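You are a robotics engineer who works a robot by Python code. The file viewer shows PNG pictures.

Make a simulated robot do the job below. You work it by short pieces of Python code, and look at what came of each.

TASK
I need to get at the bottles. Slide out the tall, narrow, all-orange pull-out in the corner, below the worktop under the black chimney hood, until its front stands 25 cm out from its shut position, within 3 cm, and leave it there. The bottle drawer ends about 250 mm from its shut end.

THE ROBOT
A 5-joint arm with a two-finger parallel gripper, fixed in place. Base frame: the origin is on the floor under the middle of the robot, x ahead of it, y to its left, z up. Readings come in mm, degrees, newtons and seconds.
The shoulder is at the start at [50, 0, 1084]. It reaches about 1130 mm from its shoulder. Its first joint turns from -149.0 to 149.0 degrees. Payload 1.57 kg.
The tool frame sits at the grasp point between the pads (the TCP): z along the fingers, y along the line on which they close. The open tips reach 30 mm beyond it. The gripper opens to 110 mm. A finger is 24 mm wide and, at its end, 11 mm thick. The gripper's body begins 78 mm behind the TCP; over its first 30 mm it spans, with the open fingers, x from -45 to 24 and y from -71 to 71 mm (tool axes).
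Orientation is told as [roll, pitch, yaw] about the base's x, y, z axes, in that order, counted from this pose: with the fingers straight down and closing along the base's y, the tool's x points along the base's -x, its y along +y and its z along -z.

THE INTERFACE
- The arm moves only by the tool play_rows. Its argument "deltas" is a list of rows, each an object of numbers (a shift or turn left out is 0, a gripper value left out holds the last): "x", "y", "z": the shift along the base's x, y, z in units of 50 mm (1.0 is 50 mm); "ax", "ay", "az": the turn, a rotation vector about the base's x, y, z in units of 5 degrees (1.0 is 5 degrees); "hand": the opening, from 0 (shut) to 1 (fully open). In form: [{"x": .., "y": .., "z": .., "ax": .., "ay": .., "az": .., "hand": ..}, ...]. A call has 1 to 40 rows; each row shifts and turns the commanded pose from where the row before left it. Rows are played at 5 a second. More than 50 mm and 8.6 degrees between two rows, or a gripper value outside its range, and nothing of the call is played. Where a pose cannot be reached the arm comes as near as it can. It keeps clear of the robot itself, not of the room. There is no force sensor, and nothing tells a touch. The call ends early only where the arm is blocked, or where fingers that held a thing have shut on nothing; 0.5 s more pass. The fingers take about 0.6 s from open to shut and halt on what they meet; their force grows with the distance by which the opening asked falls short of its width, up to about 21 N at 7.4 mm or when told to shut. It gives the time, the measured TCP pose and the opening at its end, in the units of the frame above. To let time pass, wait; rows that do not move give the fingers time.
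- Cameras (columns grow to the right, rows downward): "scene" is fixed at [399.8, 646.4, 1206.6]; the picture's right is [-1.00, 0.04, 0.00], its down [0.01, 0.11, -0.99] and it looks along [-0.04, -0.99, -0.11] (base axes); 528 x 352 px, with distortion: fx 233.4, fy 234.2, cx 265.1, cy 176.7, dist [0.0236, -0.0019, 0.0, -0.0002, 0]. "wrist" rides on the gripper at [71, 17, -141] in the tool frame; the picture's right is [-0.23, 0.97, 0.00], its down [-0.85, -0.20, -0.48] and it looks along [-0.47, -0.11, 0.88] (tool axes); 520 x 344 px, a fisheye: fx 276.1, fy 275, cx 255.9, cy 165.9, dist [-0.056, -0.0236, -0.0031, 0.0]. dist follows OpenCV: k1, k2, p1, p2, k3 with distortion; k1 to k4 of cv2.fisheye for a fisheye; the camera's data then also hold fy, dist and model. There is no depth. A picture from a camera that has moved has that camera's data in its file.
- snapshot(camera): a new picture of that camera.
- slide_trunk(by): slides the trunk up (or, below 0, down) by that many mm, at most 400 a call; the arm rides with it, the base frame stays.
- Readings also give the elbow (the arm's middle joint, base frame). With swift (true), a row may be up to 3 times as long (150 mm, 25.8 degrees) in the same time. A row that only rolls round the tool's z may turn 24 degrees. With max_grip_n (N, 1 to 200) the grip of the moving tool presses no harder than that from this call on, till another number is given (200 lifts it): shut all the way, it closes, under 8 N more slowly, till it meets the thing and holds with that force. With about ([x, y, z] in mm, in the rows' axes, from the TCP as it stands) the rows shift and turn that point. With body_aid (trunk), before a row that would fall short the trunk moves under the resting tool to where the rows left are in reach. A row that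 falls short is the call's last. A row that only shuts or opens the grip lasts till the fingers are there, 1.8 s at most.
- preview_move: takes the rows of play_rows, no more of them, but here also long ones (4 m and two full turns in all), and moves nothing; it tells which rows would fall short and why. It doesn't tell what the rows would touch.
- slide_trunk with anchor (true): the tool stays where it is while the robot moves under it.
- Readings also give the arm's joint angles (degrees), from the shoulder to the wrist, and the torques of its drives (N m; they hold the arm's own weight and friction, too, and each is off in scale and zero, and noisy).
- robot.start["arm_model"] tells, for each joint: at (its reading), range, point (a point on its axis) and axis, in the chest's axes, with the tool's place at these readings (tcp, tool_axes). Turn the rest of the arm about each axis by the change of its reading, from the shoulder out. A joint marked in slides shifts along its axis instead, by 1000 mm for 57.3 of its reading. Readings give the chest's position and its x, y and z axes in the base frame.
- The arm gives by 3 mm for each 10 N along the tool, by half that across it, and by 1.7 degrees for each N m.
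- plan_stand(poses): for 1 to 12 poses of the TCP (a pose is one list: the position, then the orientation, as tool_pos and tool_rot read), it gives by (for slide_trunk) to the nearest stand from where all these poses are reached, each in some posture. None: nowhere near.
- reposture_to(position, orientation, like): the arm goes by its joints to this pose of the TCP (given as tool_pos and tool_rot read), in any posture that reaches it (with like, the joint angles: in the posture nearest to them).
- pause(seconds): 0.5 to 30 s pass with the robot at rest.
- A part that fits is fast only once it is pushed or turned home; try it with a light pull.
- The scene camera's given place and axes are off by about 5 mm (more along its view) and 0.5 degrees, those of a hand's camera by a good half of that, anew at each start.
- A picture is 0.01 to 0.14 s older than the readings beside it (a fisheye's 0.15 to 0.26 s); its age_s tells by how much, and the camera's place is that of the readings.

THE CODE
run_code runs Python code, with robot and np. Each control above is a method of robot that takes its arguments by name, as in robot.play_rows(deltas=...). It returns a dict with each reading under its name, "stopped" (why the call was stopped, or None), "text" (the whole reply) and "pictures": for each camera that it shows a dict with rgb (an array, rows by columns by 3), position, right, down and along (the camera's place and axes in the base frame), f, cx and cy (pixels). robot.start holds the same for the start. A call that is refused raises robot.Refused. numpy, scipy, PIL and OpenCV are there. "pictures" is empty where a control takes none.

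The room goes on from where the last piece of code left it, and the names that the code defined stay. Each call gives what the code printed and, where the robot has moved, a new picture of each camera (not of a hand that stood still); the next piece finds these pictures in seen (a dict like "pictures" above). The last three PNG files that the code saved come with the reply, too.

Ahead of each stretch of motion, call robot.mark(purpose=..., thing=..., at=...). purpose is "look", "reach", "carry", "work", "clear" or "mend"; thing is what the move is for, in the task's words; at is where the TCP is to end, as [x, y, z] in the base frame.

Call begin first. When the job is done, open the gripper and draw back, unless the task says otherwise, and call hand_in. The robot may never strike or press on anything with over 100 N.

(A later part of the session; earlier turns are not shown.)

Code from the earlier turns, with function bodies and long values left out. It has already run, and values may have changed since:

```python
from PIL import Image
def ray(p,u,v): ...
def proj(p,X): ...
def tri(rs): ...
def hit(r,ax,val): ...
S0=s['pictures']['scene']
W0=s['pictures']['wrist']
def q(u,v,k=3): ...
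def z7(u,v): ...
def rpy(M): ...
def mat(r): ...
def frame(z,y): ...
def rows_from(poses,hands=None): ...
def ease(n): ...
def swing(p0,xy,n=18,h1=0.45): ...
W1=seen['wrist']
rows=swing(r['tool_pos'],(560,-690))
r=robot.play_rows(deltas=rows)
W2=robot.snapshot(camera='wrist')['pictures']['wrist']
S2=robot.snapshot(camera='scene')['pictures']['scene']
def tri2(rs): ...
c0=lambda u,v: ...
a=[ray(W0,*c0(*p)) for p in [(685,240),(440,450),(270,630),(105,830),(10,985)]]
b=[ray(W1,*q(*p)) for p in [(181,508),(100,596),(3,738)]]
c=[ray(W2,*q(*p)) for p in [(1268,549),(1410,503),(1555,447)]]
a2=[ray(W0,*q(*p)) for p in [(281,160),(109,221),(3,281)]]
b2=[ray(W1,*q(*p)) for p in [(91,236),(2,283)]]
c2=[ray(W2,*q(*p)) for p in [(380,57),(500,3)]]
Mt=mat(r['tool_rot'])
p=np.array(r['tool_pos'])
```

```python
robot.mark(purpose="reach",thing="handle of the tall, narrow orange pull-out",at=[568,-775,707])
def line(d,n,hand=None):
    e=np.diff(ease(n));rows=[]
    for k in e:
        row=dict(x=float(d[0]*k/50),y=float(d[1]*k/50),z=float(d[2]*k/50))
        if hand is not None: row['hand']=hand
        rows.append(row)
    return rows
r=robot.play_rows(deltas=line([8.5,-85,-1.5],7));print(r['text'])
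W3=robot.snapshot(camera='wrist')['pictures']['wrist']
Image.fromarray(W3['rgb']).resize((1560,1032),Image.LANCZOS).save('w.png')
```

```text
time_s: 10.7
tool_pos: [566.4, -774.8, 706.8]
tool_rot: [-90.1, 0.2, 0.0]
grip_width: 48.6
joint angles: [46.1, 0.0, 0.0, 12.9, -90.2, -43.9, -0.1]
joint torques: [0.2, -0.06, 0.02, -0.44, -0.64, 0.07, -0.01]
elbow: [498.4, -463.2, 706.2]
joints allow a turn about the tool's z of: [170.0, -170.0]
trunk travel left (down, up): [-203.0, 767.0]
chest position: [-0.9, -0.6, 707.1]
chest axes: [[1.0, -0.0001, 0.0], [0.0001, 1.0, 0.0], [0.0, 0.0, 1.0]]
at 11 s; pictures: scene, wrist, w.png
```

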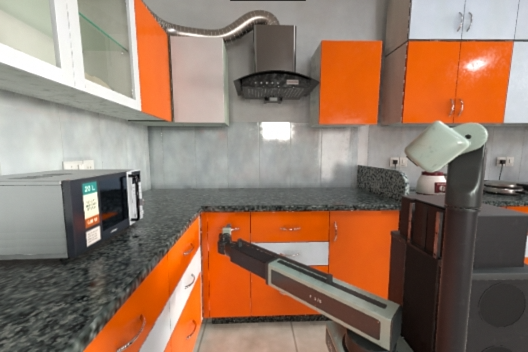

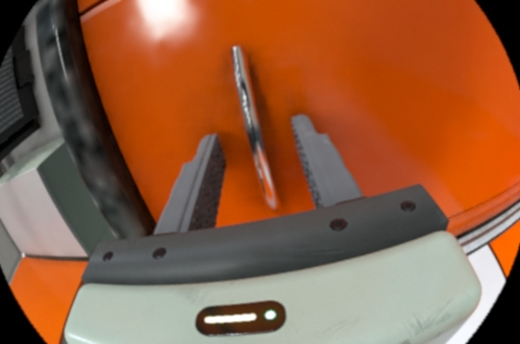

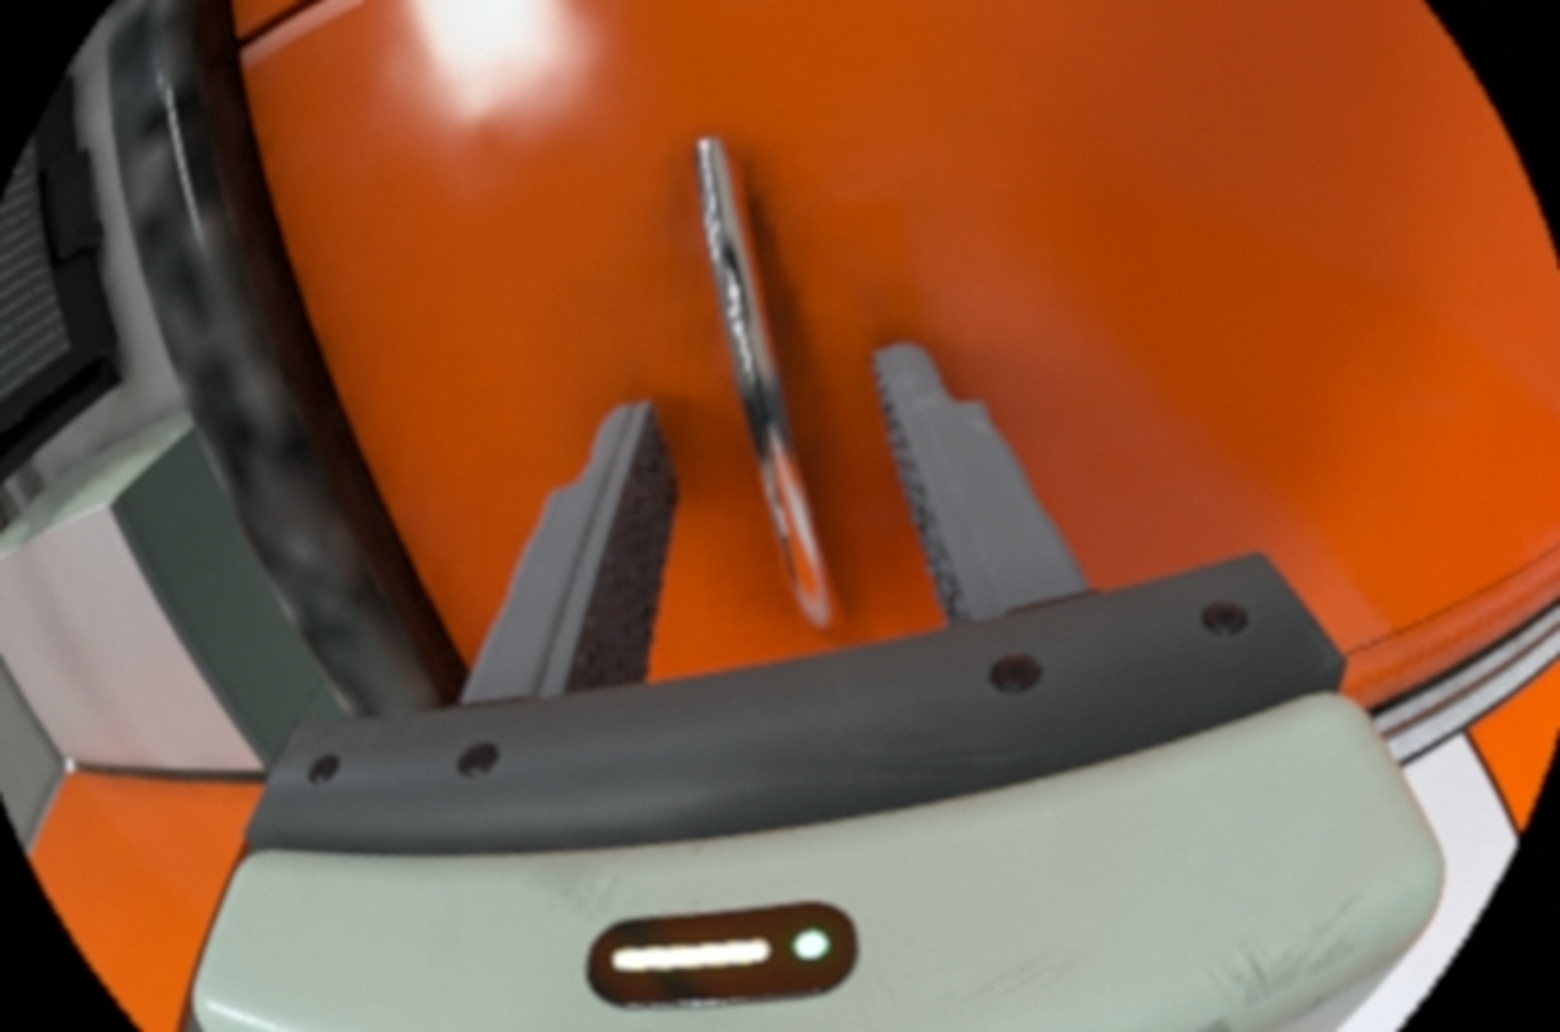

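```python
print('TR',tri([ray(W2,*q(378,59)),ray(W3,*q(239,45))]))
print('+x end',tri([ray(W2,*q(815,500)),ray(W3,*q(820,627))]))
print('seam',tri2(c+[ray(W3,*q(*p)) for p in [(1345,652),(1555,548)]]))
print([hit(ray(W3,*q(*p)),1,y) for p,y in [((708,140),-815),((820,627),-815),((772,450),-787)]])
```

```text
TR (array([ 430.5, -823.1,  819.3]), [0.5, 0.5])
+x end (array([ 629. , -805.9,  706.4]), [0.4, 0.4])
seam (array([ 707.9, -817.9]), [0.2, 0.5, 0.2, 0.3, 0.3])
[array([ 505.1, -815. ,  704.6]), array([ 636.1, -815. ,  706.9]), array([ 567.8, -787. ,  704.9])]
at 11 s; pictures: none, as the robot has not moved
```

```python
r=robot.play_rows(deltas=[{'hand':0}]);print(r['text'])
g0=np.array(r['tool_pos'])
W4=robot.snapshot(camera='wrist')['pictures']['wrist']
Image.fromarray(W4['rgb']).resize((1560,1032),Image.LANCZOS).save('w.png')
```

```text
time_s: 11.8
tool_pos: [566.4, -774.9, 706.8]
tool_rot: [-90.1, 0.1, 0.0]
grip_width: 8.8
joint angles: [46.1, 0.0, 0.0, 12.9, -90.2, -43.9, 0.1]
joint torques: [-0.21, -0.07, 0.01, 0.64, -1.03, 0.1, -0.05]
elbow: [498.4, -463.2, 706.2]
joints allow a turn about the tool's z of: [170.0, -170.0]
trunk travel left (down, up): [-203.0, 767.0]
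chest position: [-0.8, -0.7, 707.1]
chest axes: [[1.0, -0.0001, -0.0001], [0.0001, 1.0, 0.0002], [0.0001, -0.0002, 1.0]]
at 12 s; pictures: scene, wrist, w.png
```

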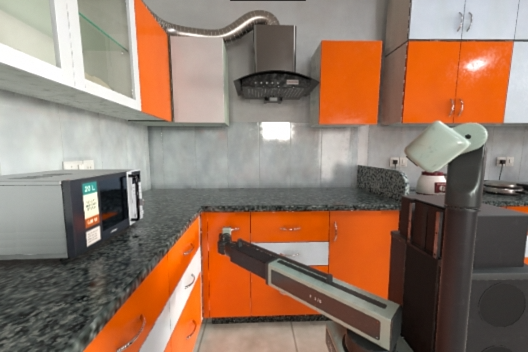

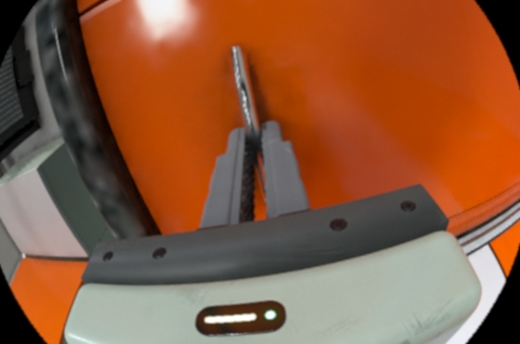

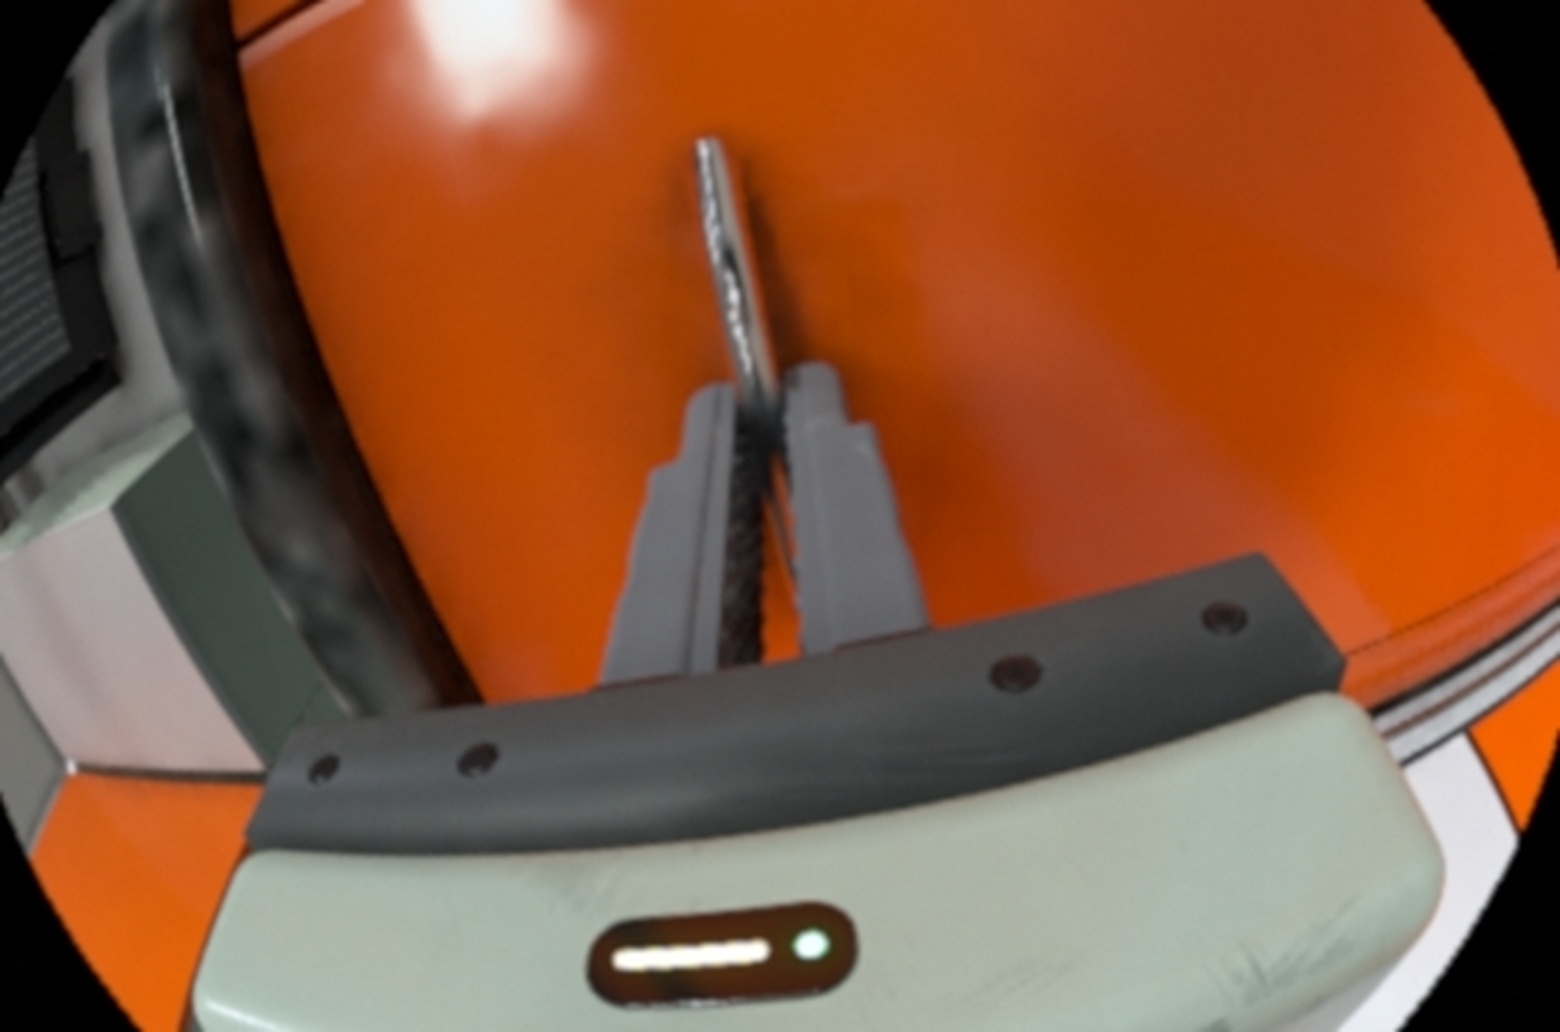

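```python
rows=line([0,250,0],26)
pv=robot.preview_move(deltas=rows)['text'];print(pv)
if pv.startswith('every row'):
    robot.mark(purpose="work",thing="tall, narrow orange pull-out (bottle drawer)",at=[567,-525,707])
    r=robot.play_rows(deltas=rows);print(r['text'],r['stopped']);print(np.array(r['tool_pos'])-g0)
    W5=robot.snapshot(camera='wrist')['pictures']['wrist'];S5=robot.snapshot(camera='scene')['pictures']['scene']
    Image.fromarray(W5['rgb']).resize((1560,1032),Image.LANCZOS).save('w.png')
    Image.fromarray(S5['rgb']).crop((170,180,350,352)).resize((1260,1204),Image.BICUBIC).save('s2.png')
```

```text
every row is in reach
time_s: 17.3
tool_pos: [567.5, -526.0, 706.9]
tool_rot: [-90.2, 0.1, 0.0]
grip_width: 8.7
joint angles: [29.1, 0.0, 0.0, 4.1, -90.1, -60.7, 0.0]
joint torques: [-1.98, -0.07, 0.01, -4.59, -0.48, -0.17, -0.02]
elbow: [479.6, -240.7, 708.4]
joints allow a turn about the tool's z of: [170.0, -170.0]
trunk travel left (down, up): [-203.0, 767.0]
chest position: [-0.9, -0.7, 707.1]
chest axes: [[1.0, -0.0001, 0.0001], [0.0001, 1.0, 0.0002], [-0.0001, -0.0002, 1.0]] None
[  1.1 248.9   0.1]
at 17 s; pictures: scene, wrist, w.png, s2.png
```

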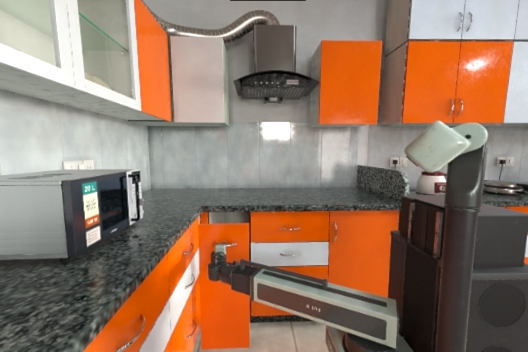

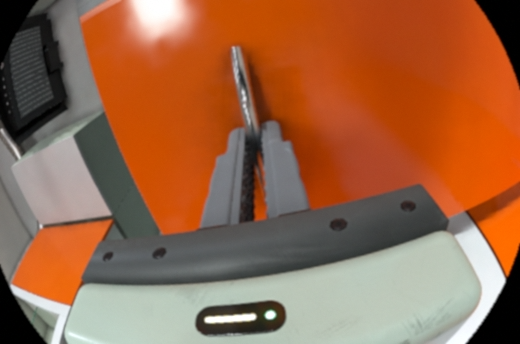

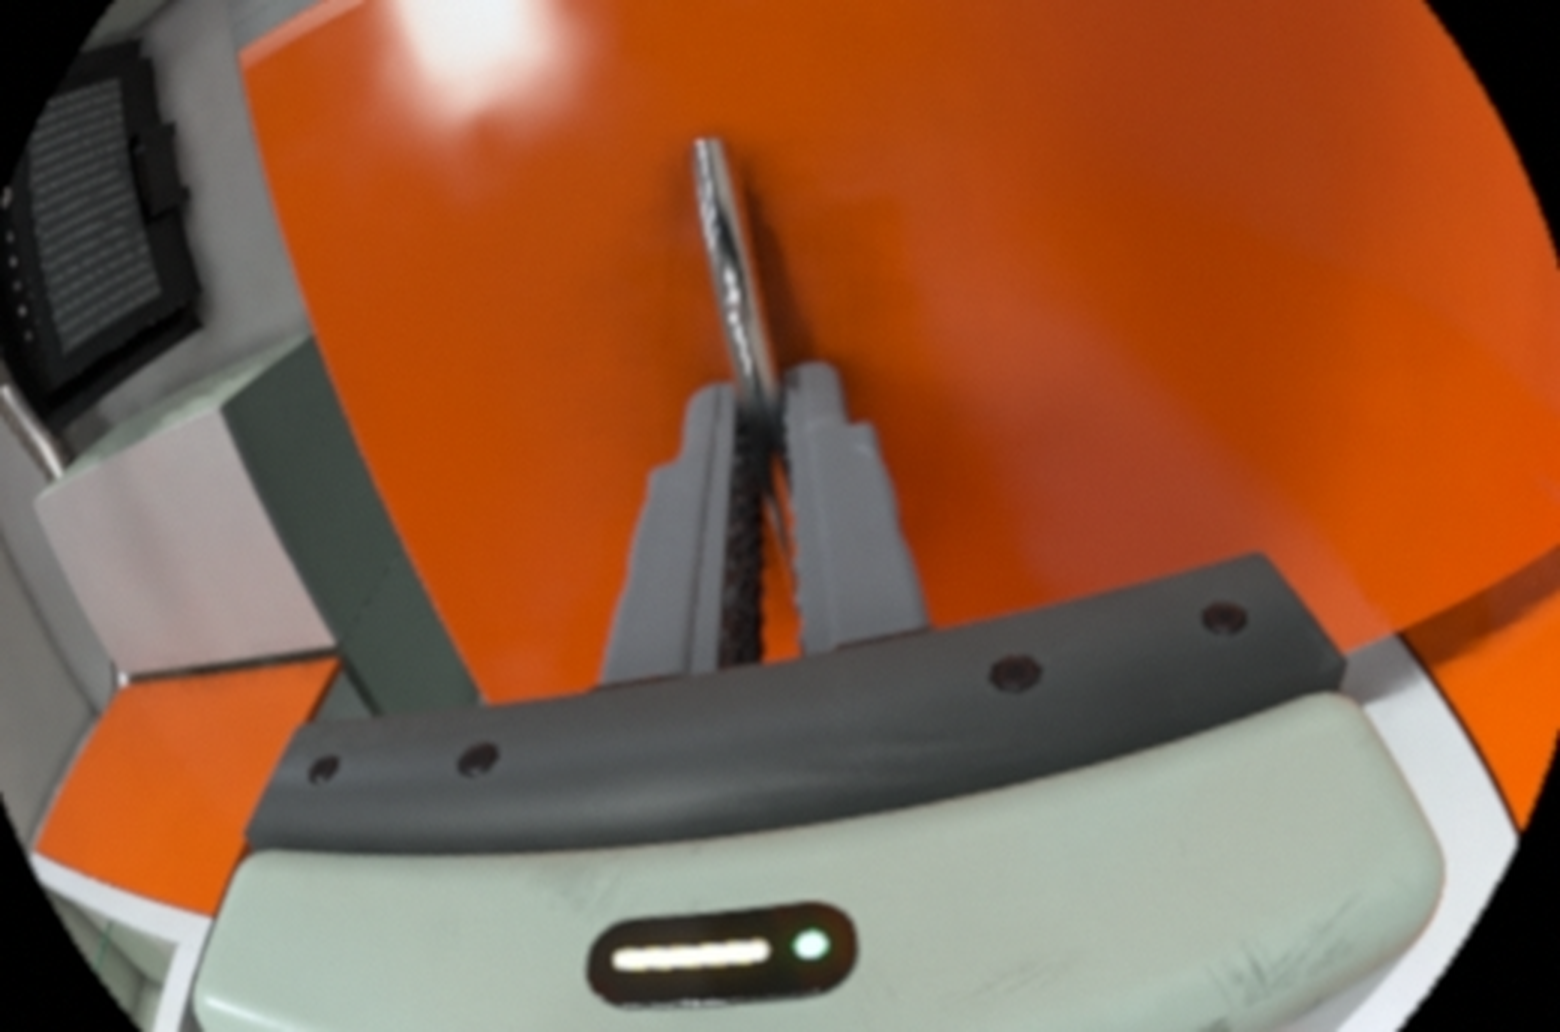

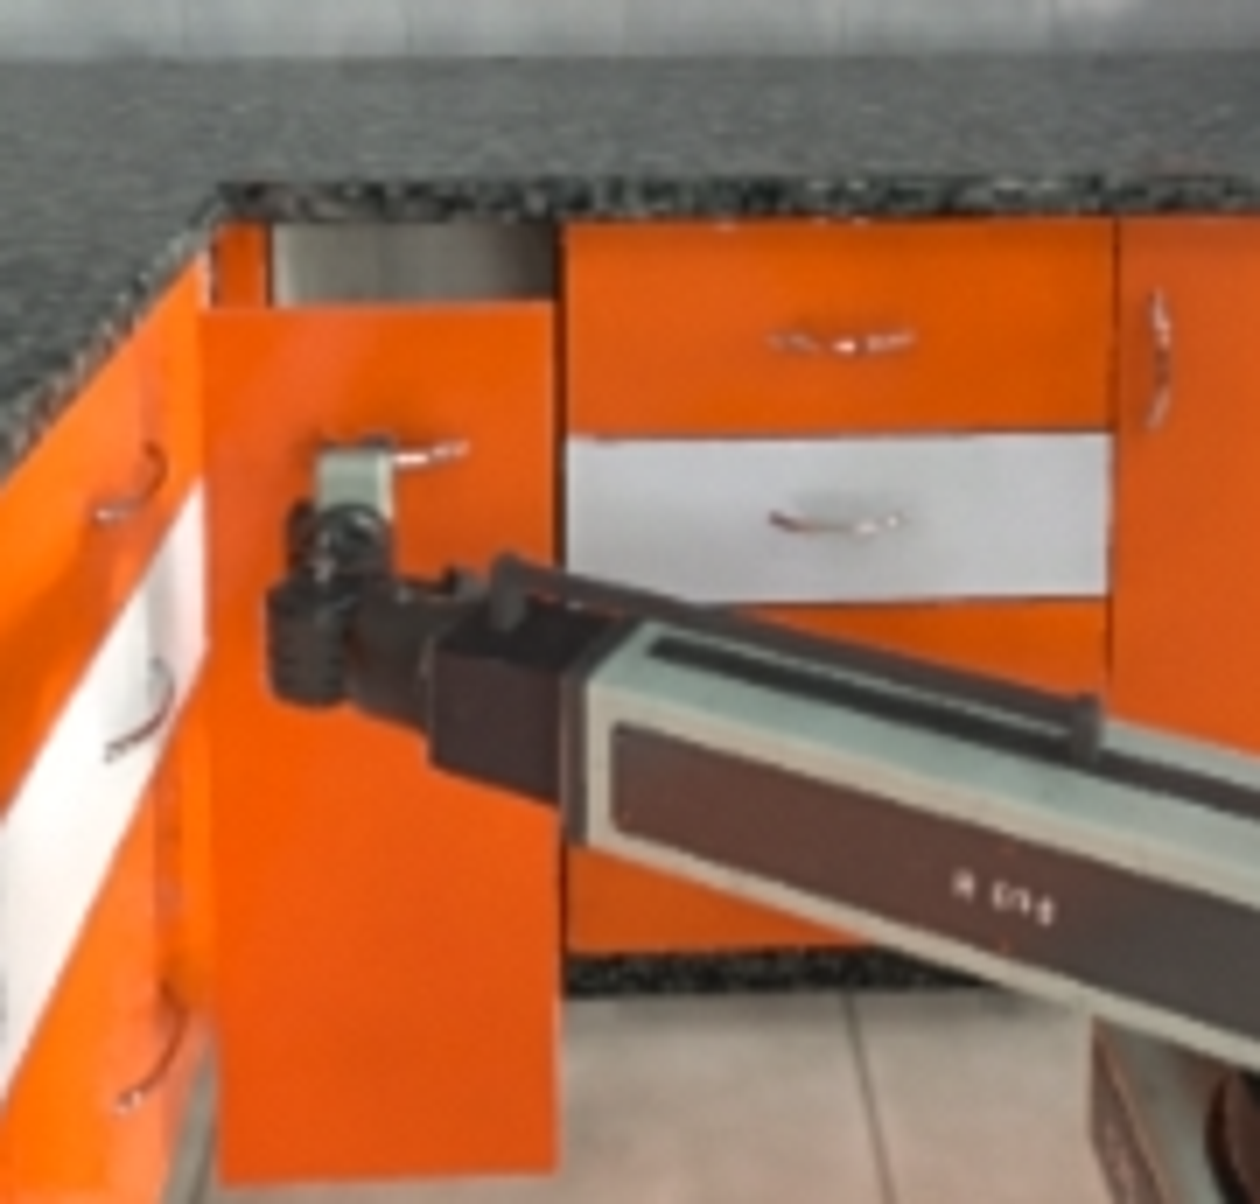

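```python
rows=[{'hand':0.45}]+line([0,115,0],7,hand=1.0)
pv=robot.preview_move(deltas=rows)['text'];print(pv)
if pv.startswith('every row'):
    robot.mark(purpose="clear",thing="tall, narrow orange pull-out (bottle drawer)",at=[567,-410,707])
    r=robot.play_rows(deltas=rows);print(r['text'],r['stopped'])
    W6=robot.snapshot(camera='wrist')['pictures']['wrist'];S6=robot.snapshot(camera='scene')['pictures']['scene']
    Image.fromarray(W6['rgb']).resize((1560,1032),Image.LANCZOS).save('w.png')
    Image.fromarray(S6['rgb']).crop((170,180,350,352)).resize((1260,1204),Image.BICUBIC).save('s2.png')
    for dy in (220,249,280):
        print(dy,(proj(W6,[hit(ray(W3,*q(*p)),1,-816)+[0,dy,0] for p in [(239,50),(708,140),(820,627)]])+.5)*3-.5)
    print('scene bottom corners',hit(ray(S6,*z7(558,1170)),2,103.4),hit(ray(S6,*z7(218,1185)),2,105.9))
```

```text
every row is in reach
time_s: 19.8
tool_pos: [567.8, -409.0, 707.5]
tool_rot: [-90.3, 0.1, 0.2]
grip_width: 109.8
joint angles: [18.3, 0.0, 0.0, 1.4, -90.2, -71.6, 0.0]
joint torques: [0.34, -0.06, 0.01, -0.6, -0.83, 0.02, -0.02]
elbow: [472.5, -138.6, 705.1]
joints allow a turn about the tool's z of: [170.0, -170.0]
trunk travel left (down, up): [-203.0, 767.0]
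chest position: [-0.9, -0.6, 707.1]
chest axes: [[1.0, 0.0, 0.0], [0.0, 1.0, 0.0], [0.0, 0.0, 1.0]] None
220 [[436.6  45. ]
 [737.  116.6]
 [804.6 417.1]]
249 [[408.6  44. ]
 [733.8 119.2]
 [807.3 445.7]]
280 [[373.7  43.5]
 [729.6 122.7]
 [810.7 481.8]]
scene bottom corners [ 434.3 -571.9  103.4] [ 704.2 -568.9  105.9]
at 20 s; pictures: scene, wrist, w.png, s2.png
```

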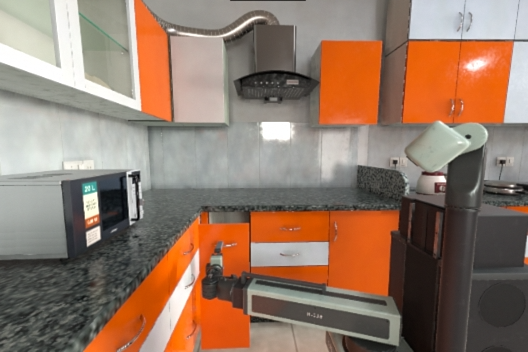

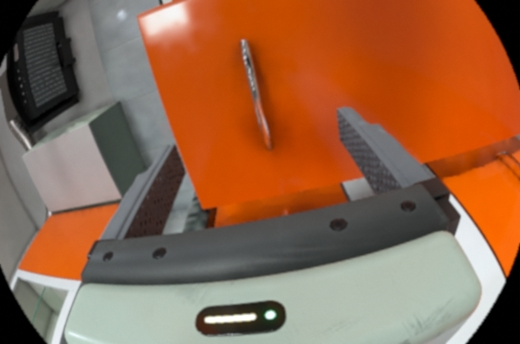

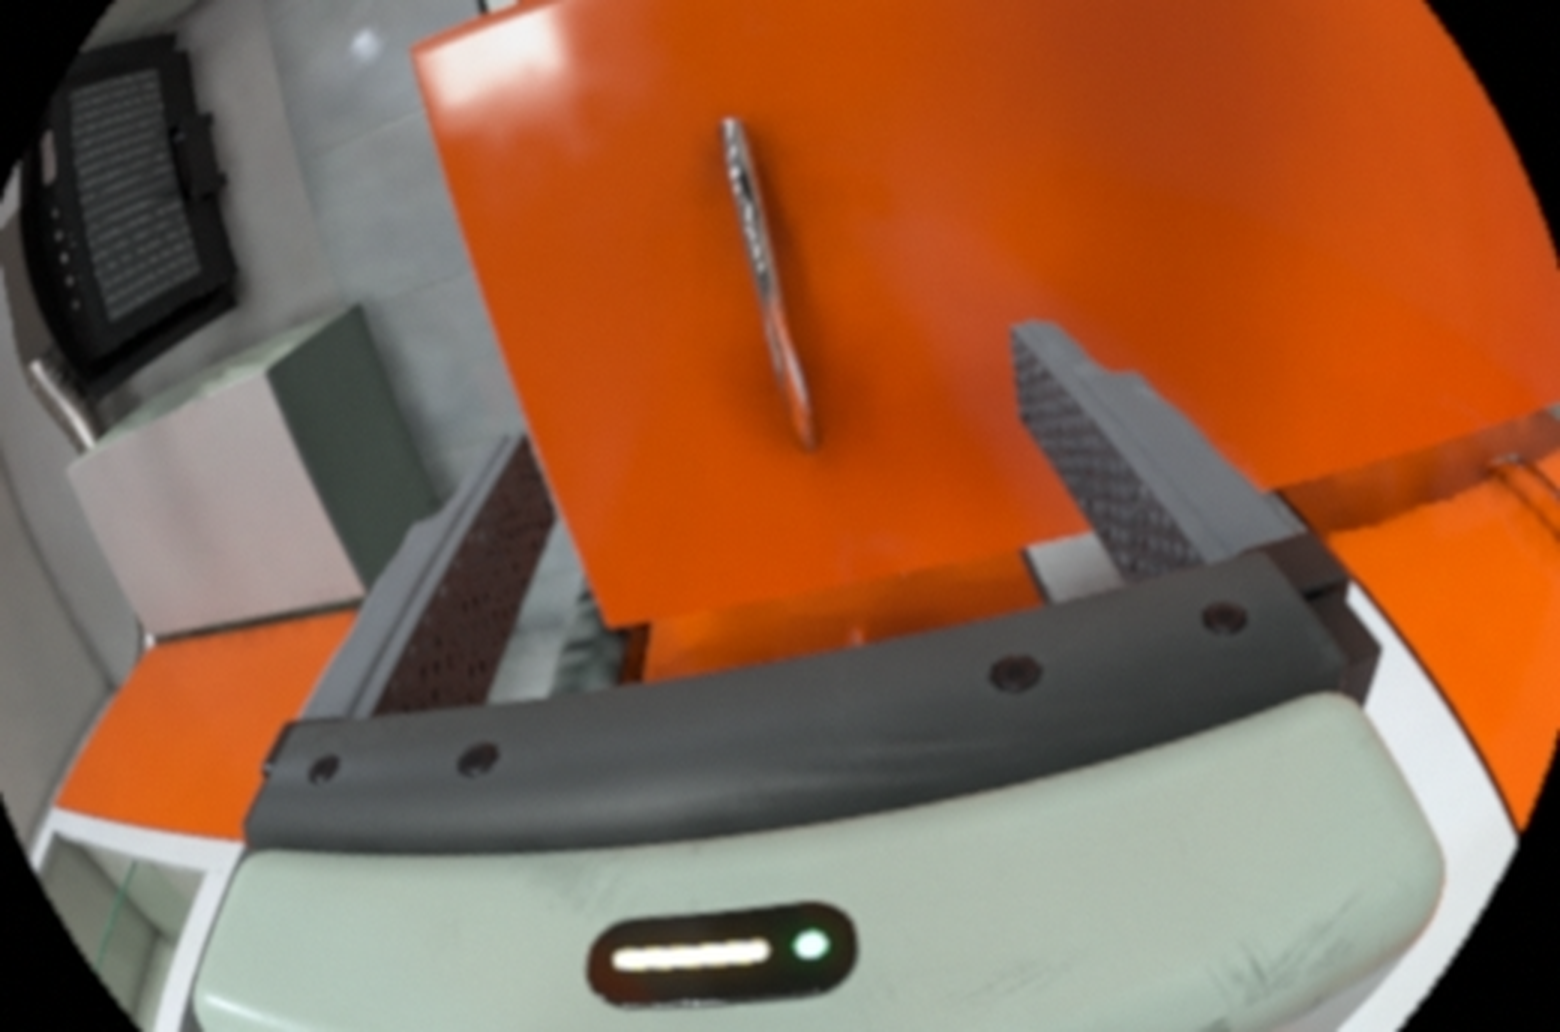

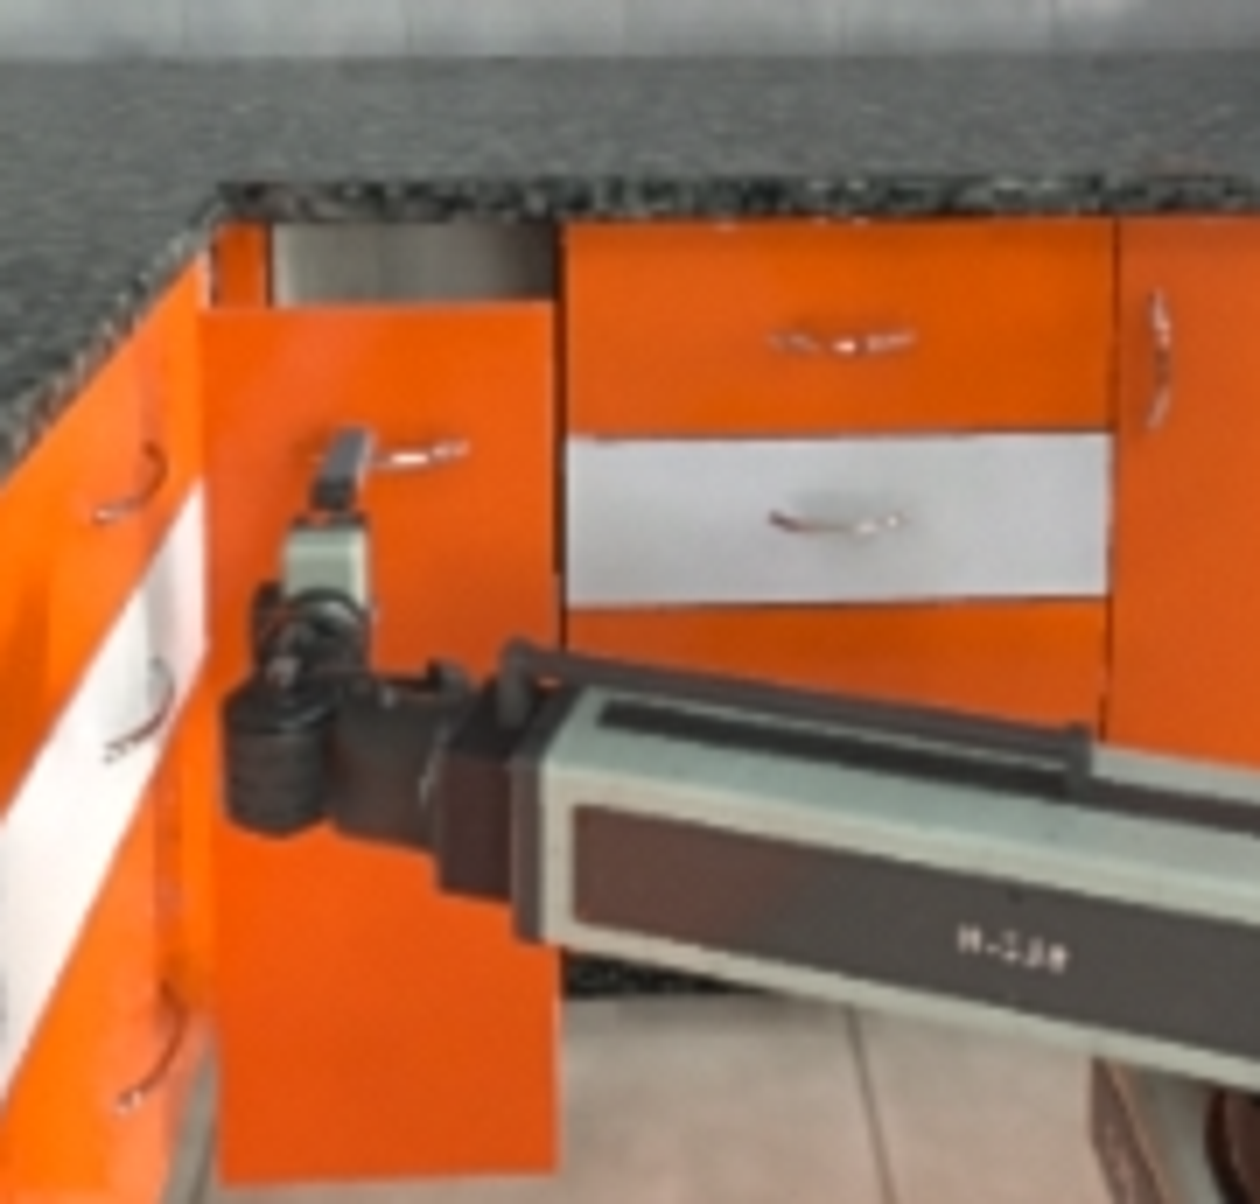

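Request:
hand_in()

```text
Handed in.
```

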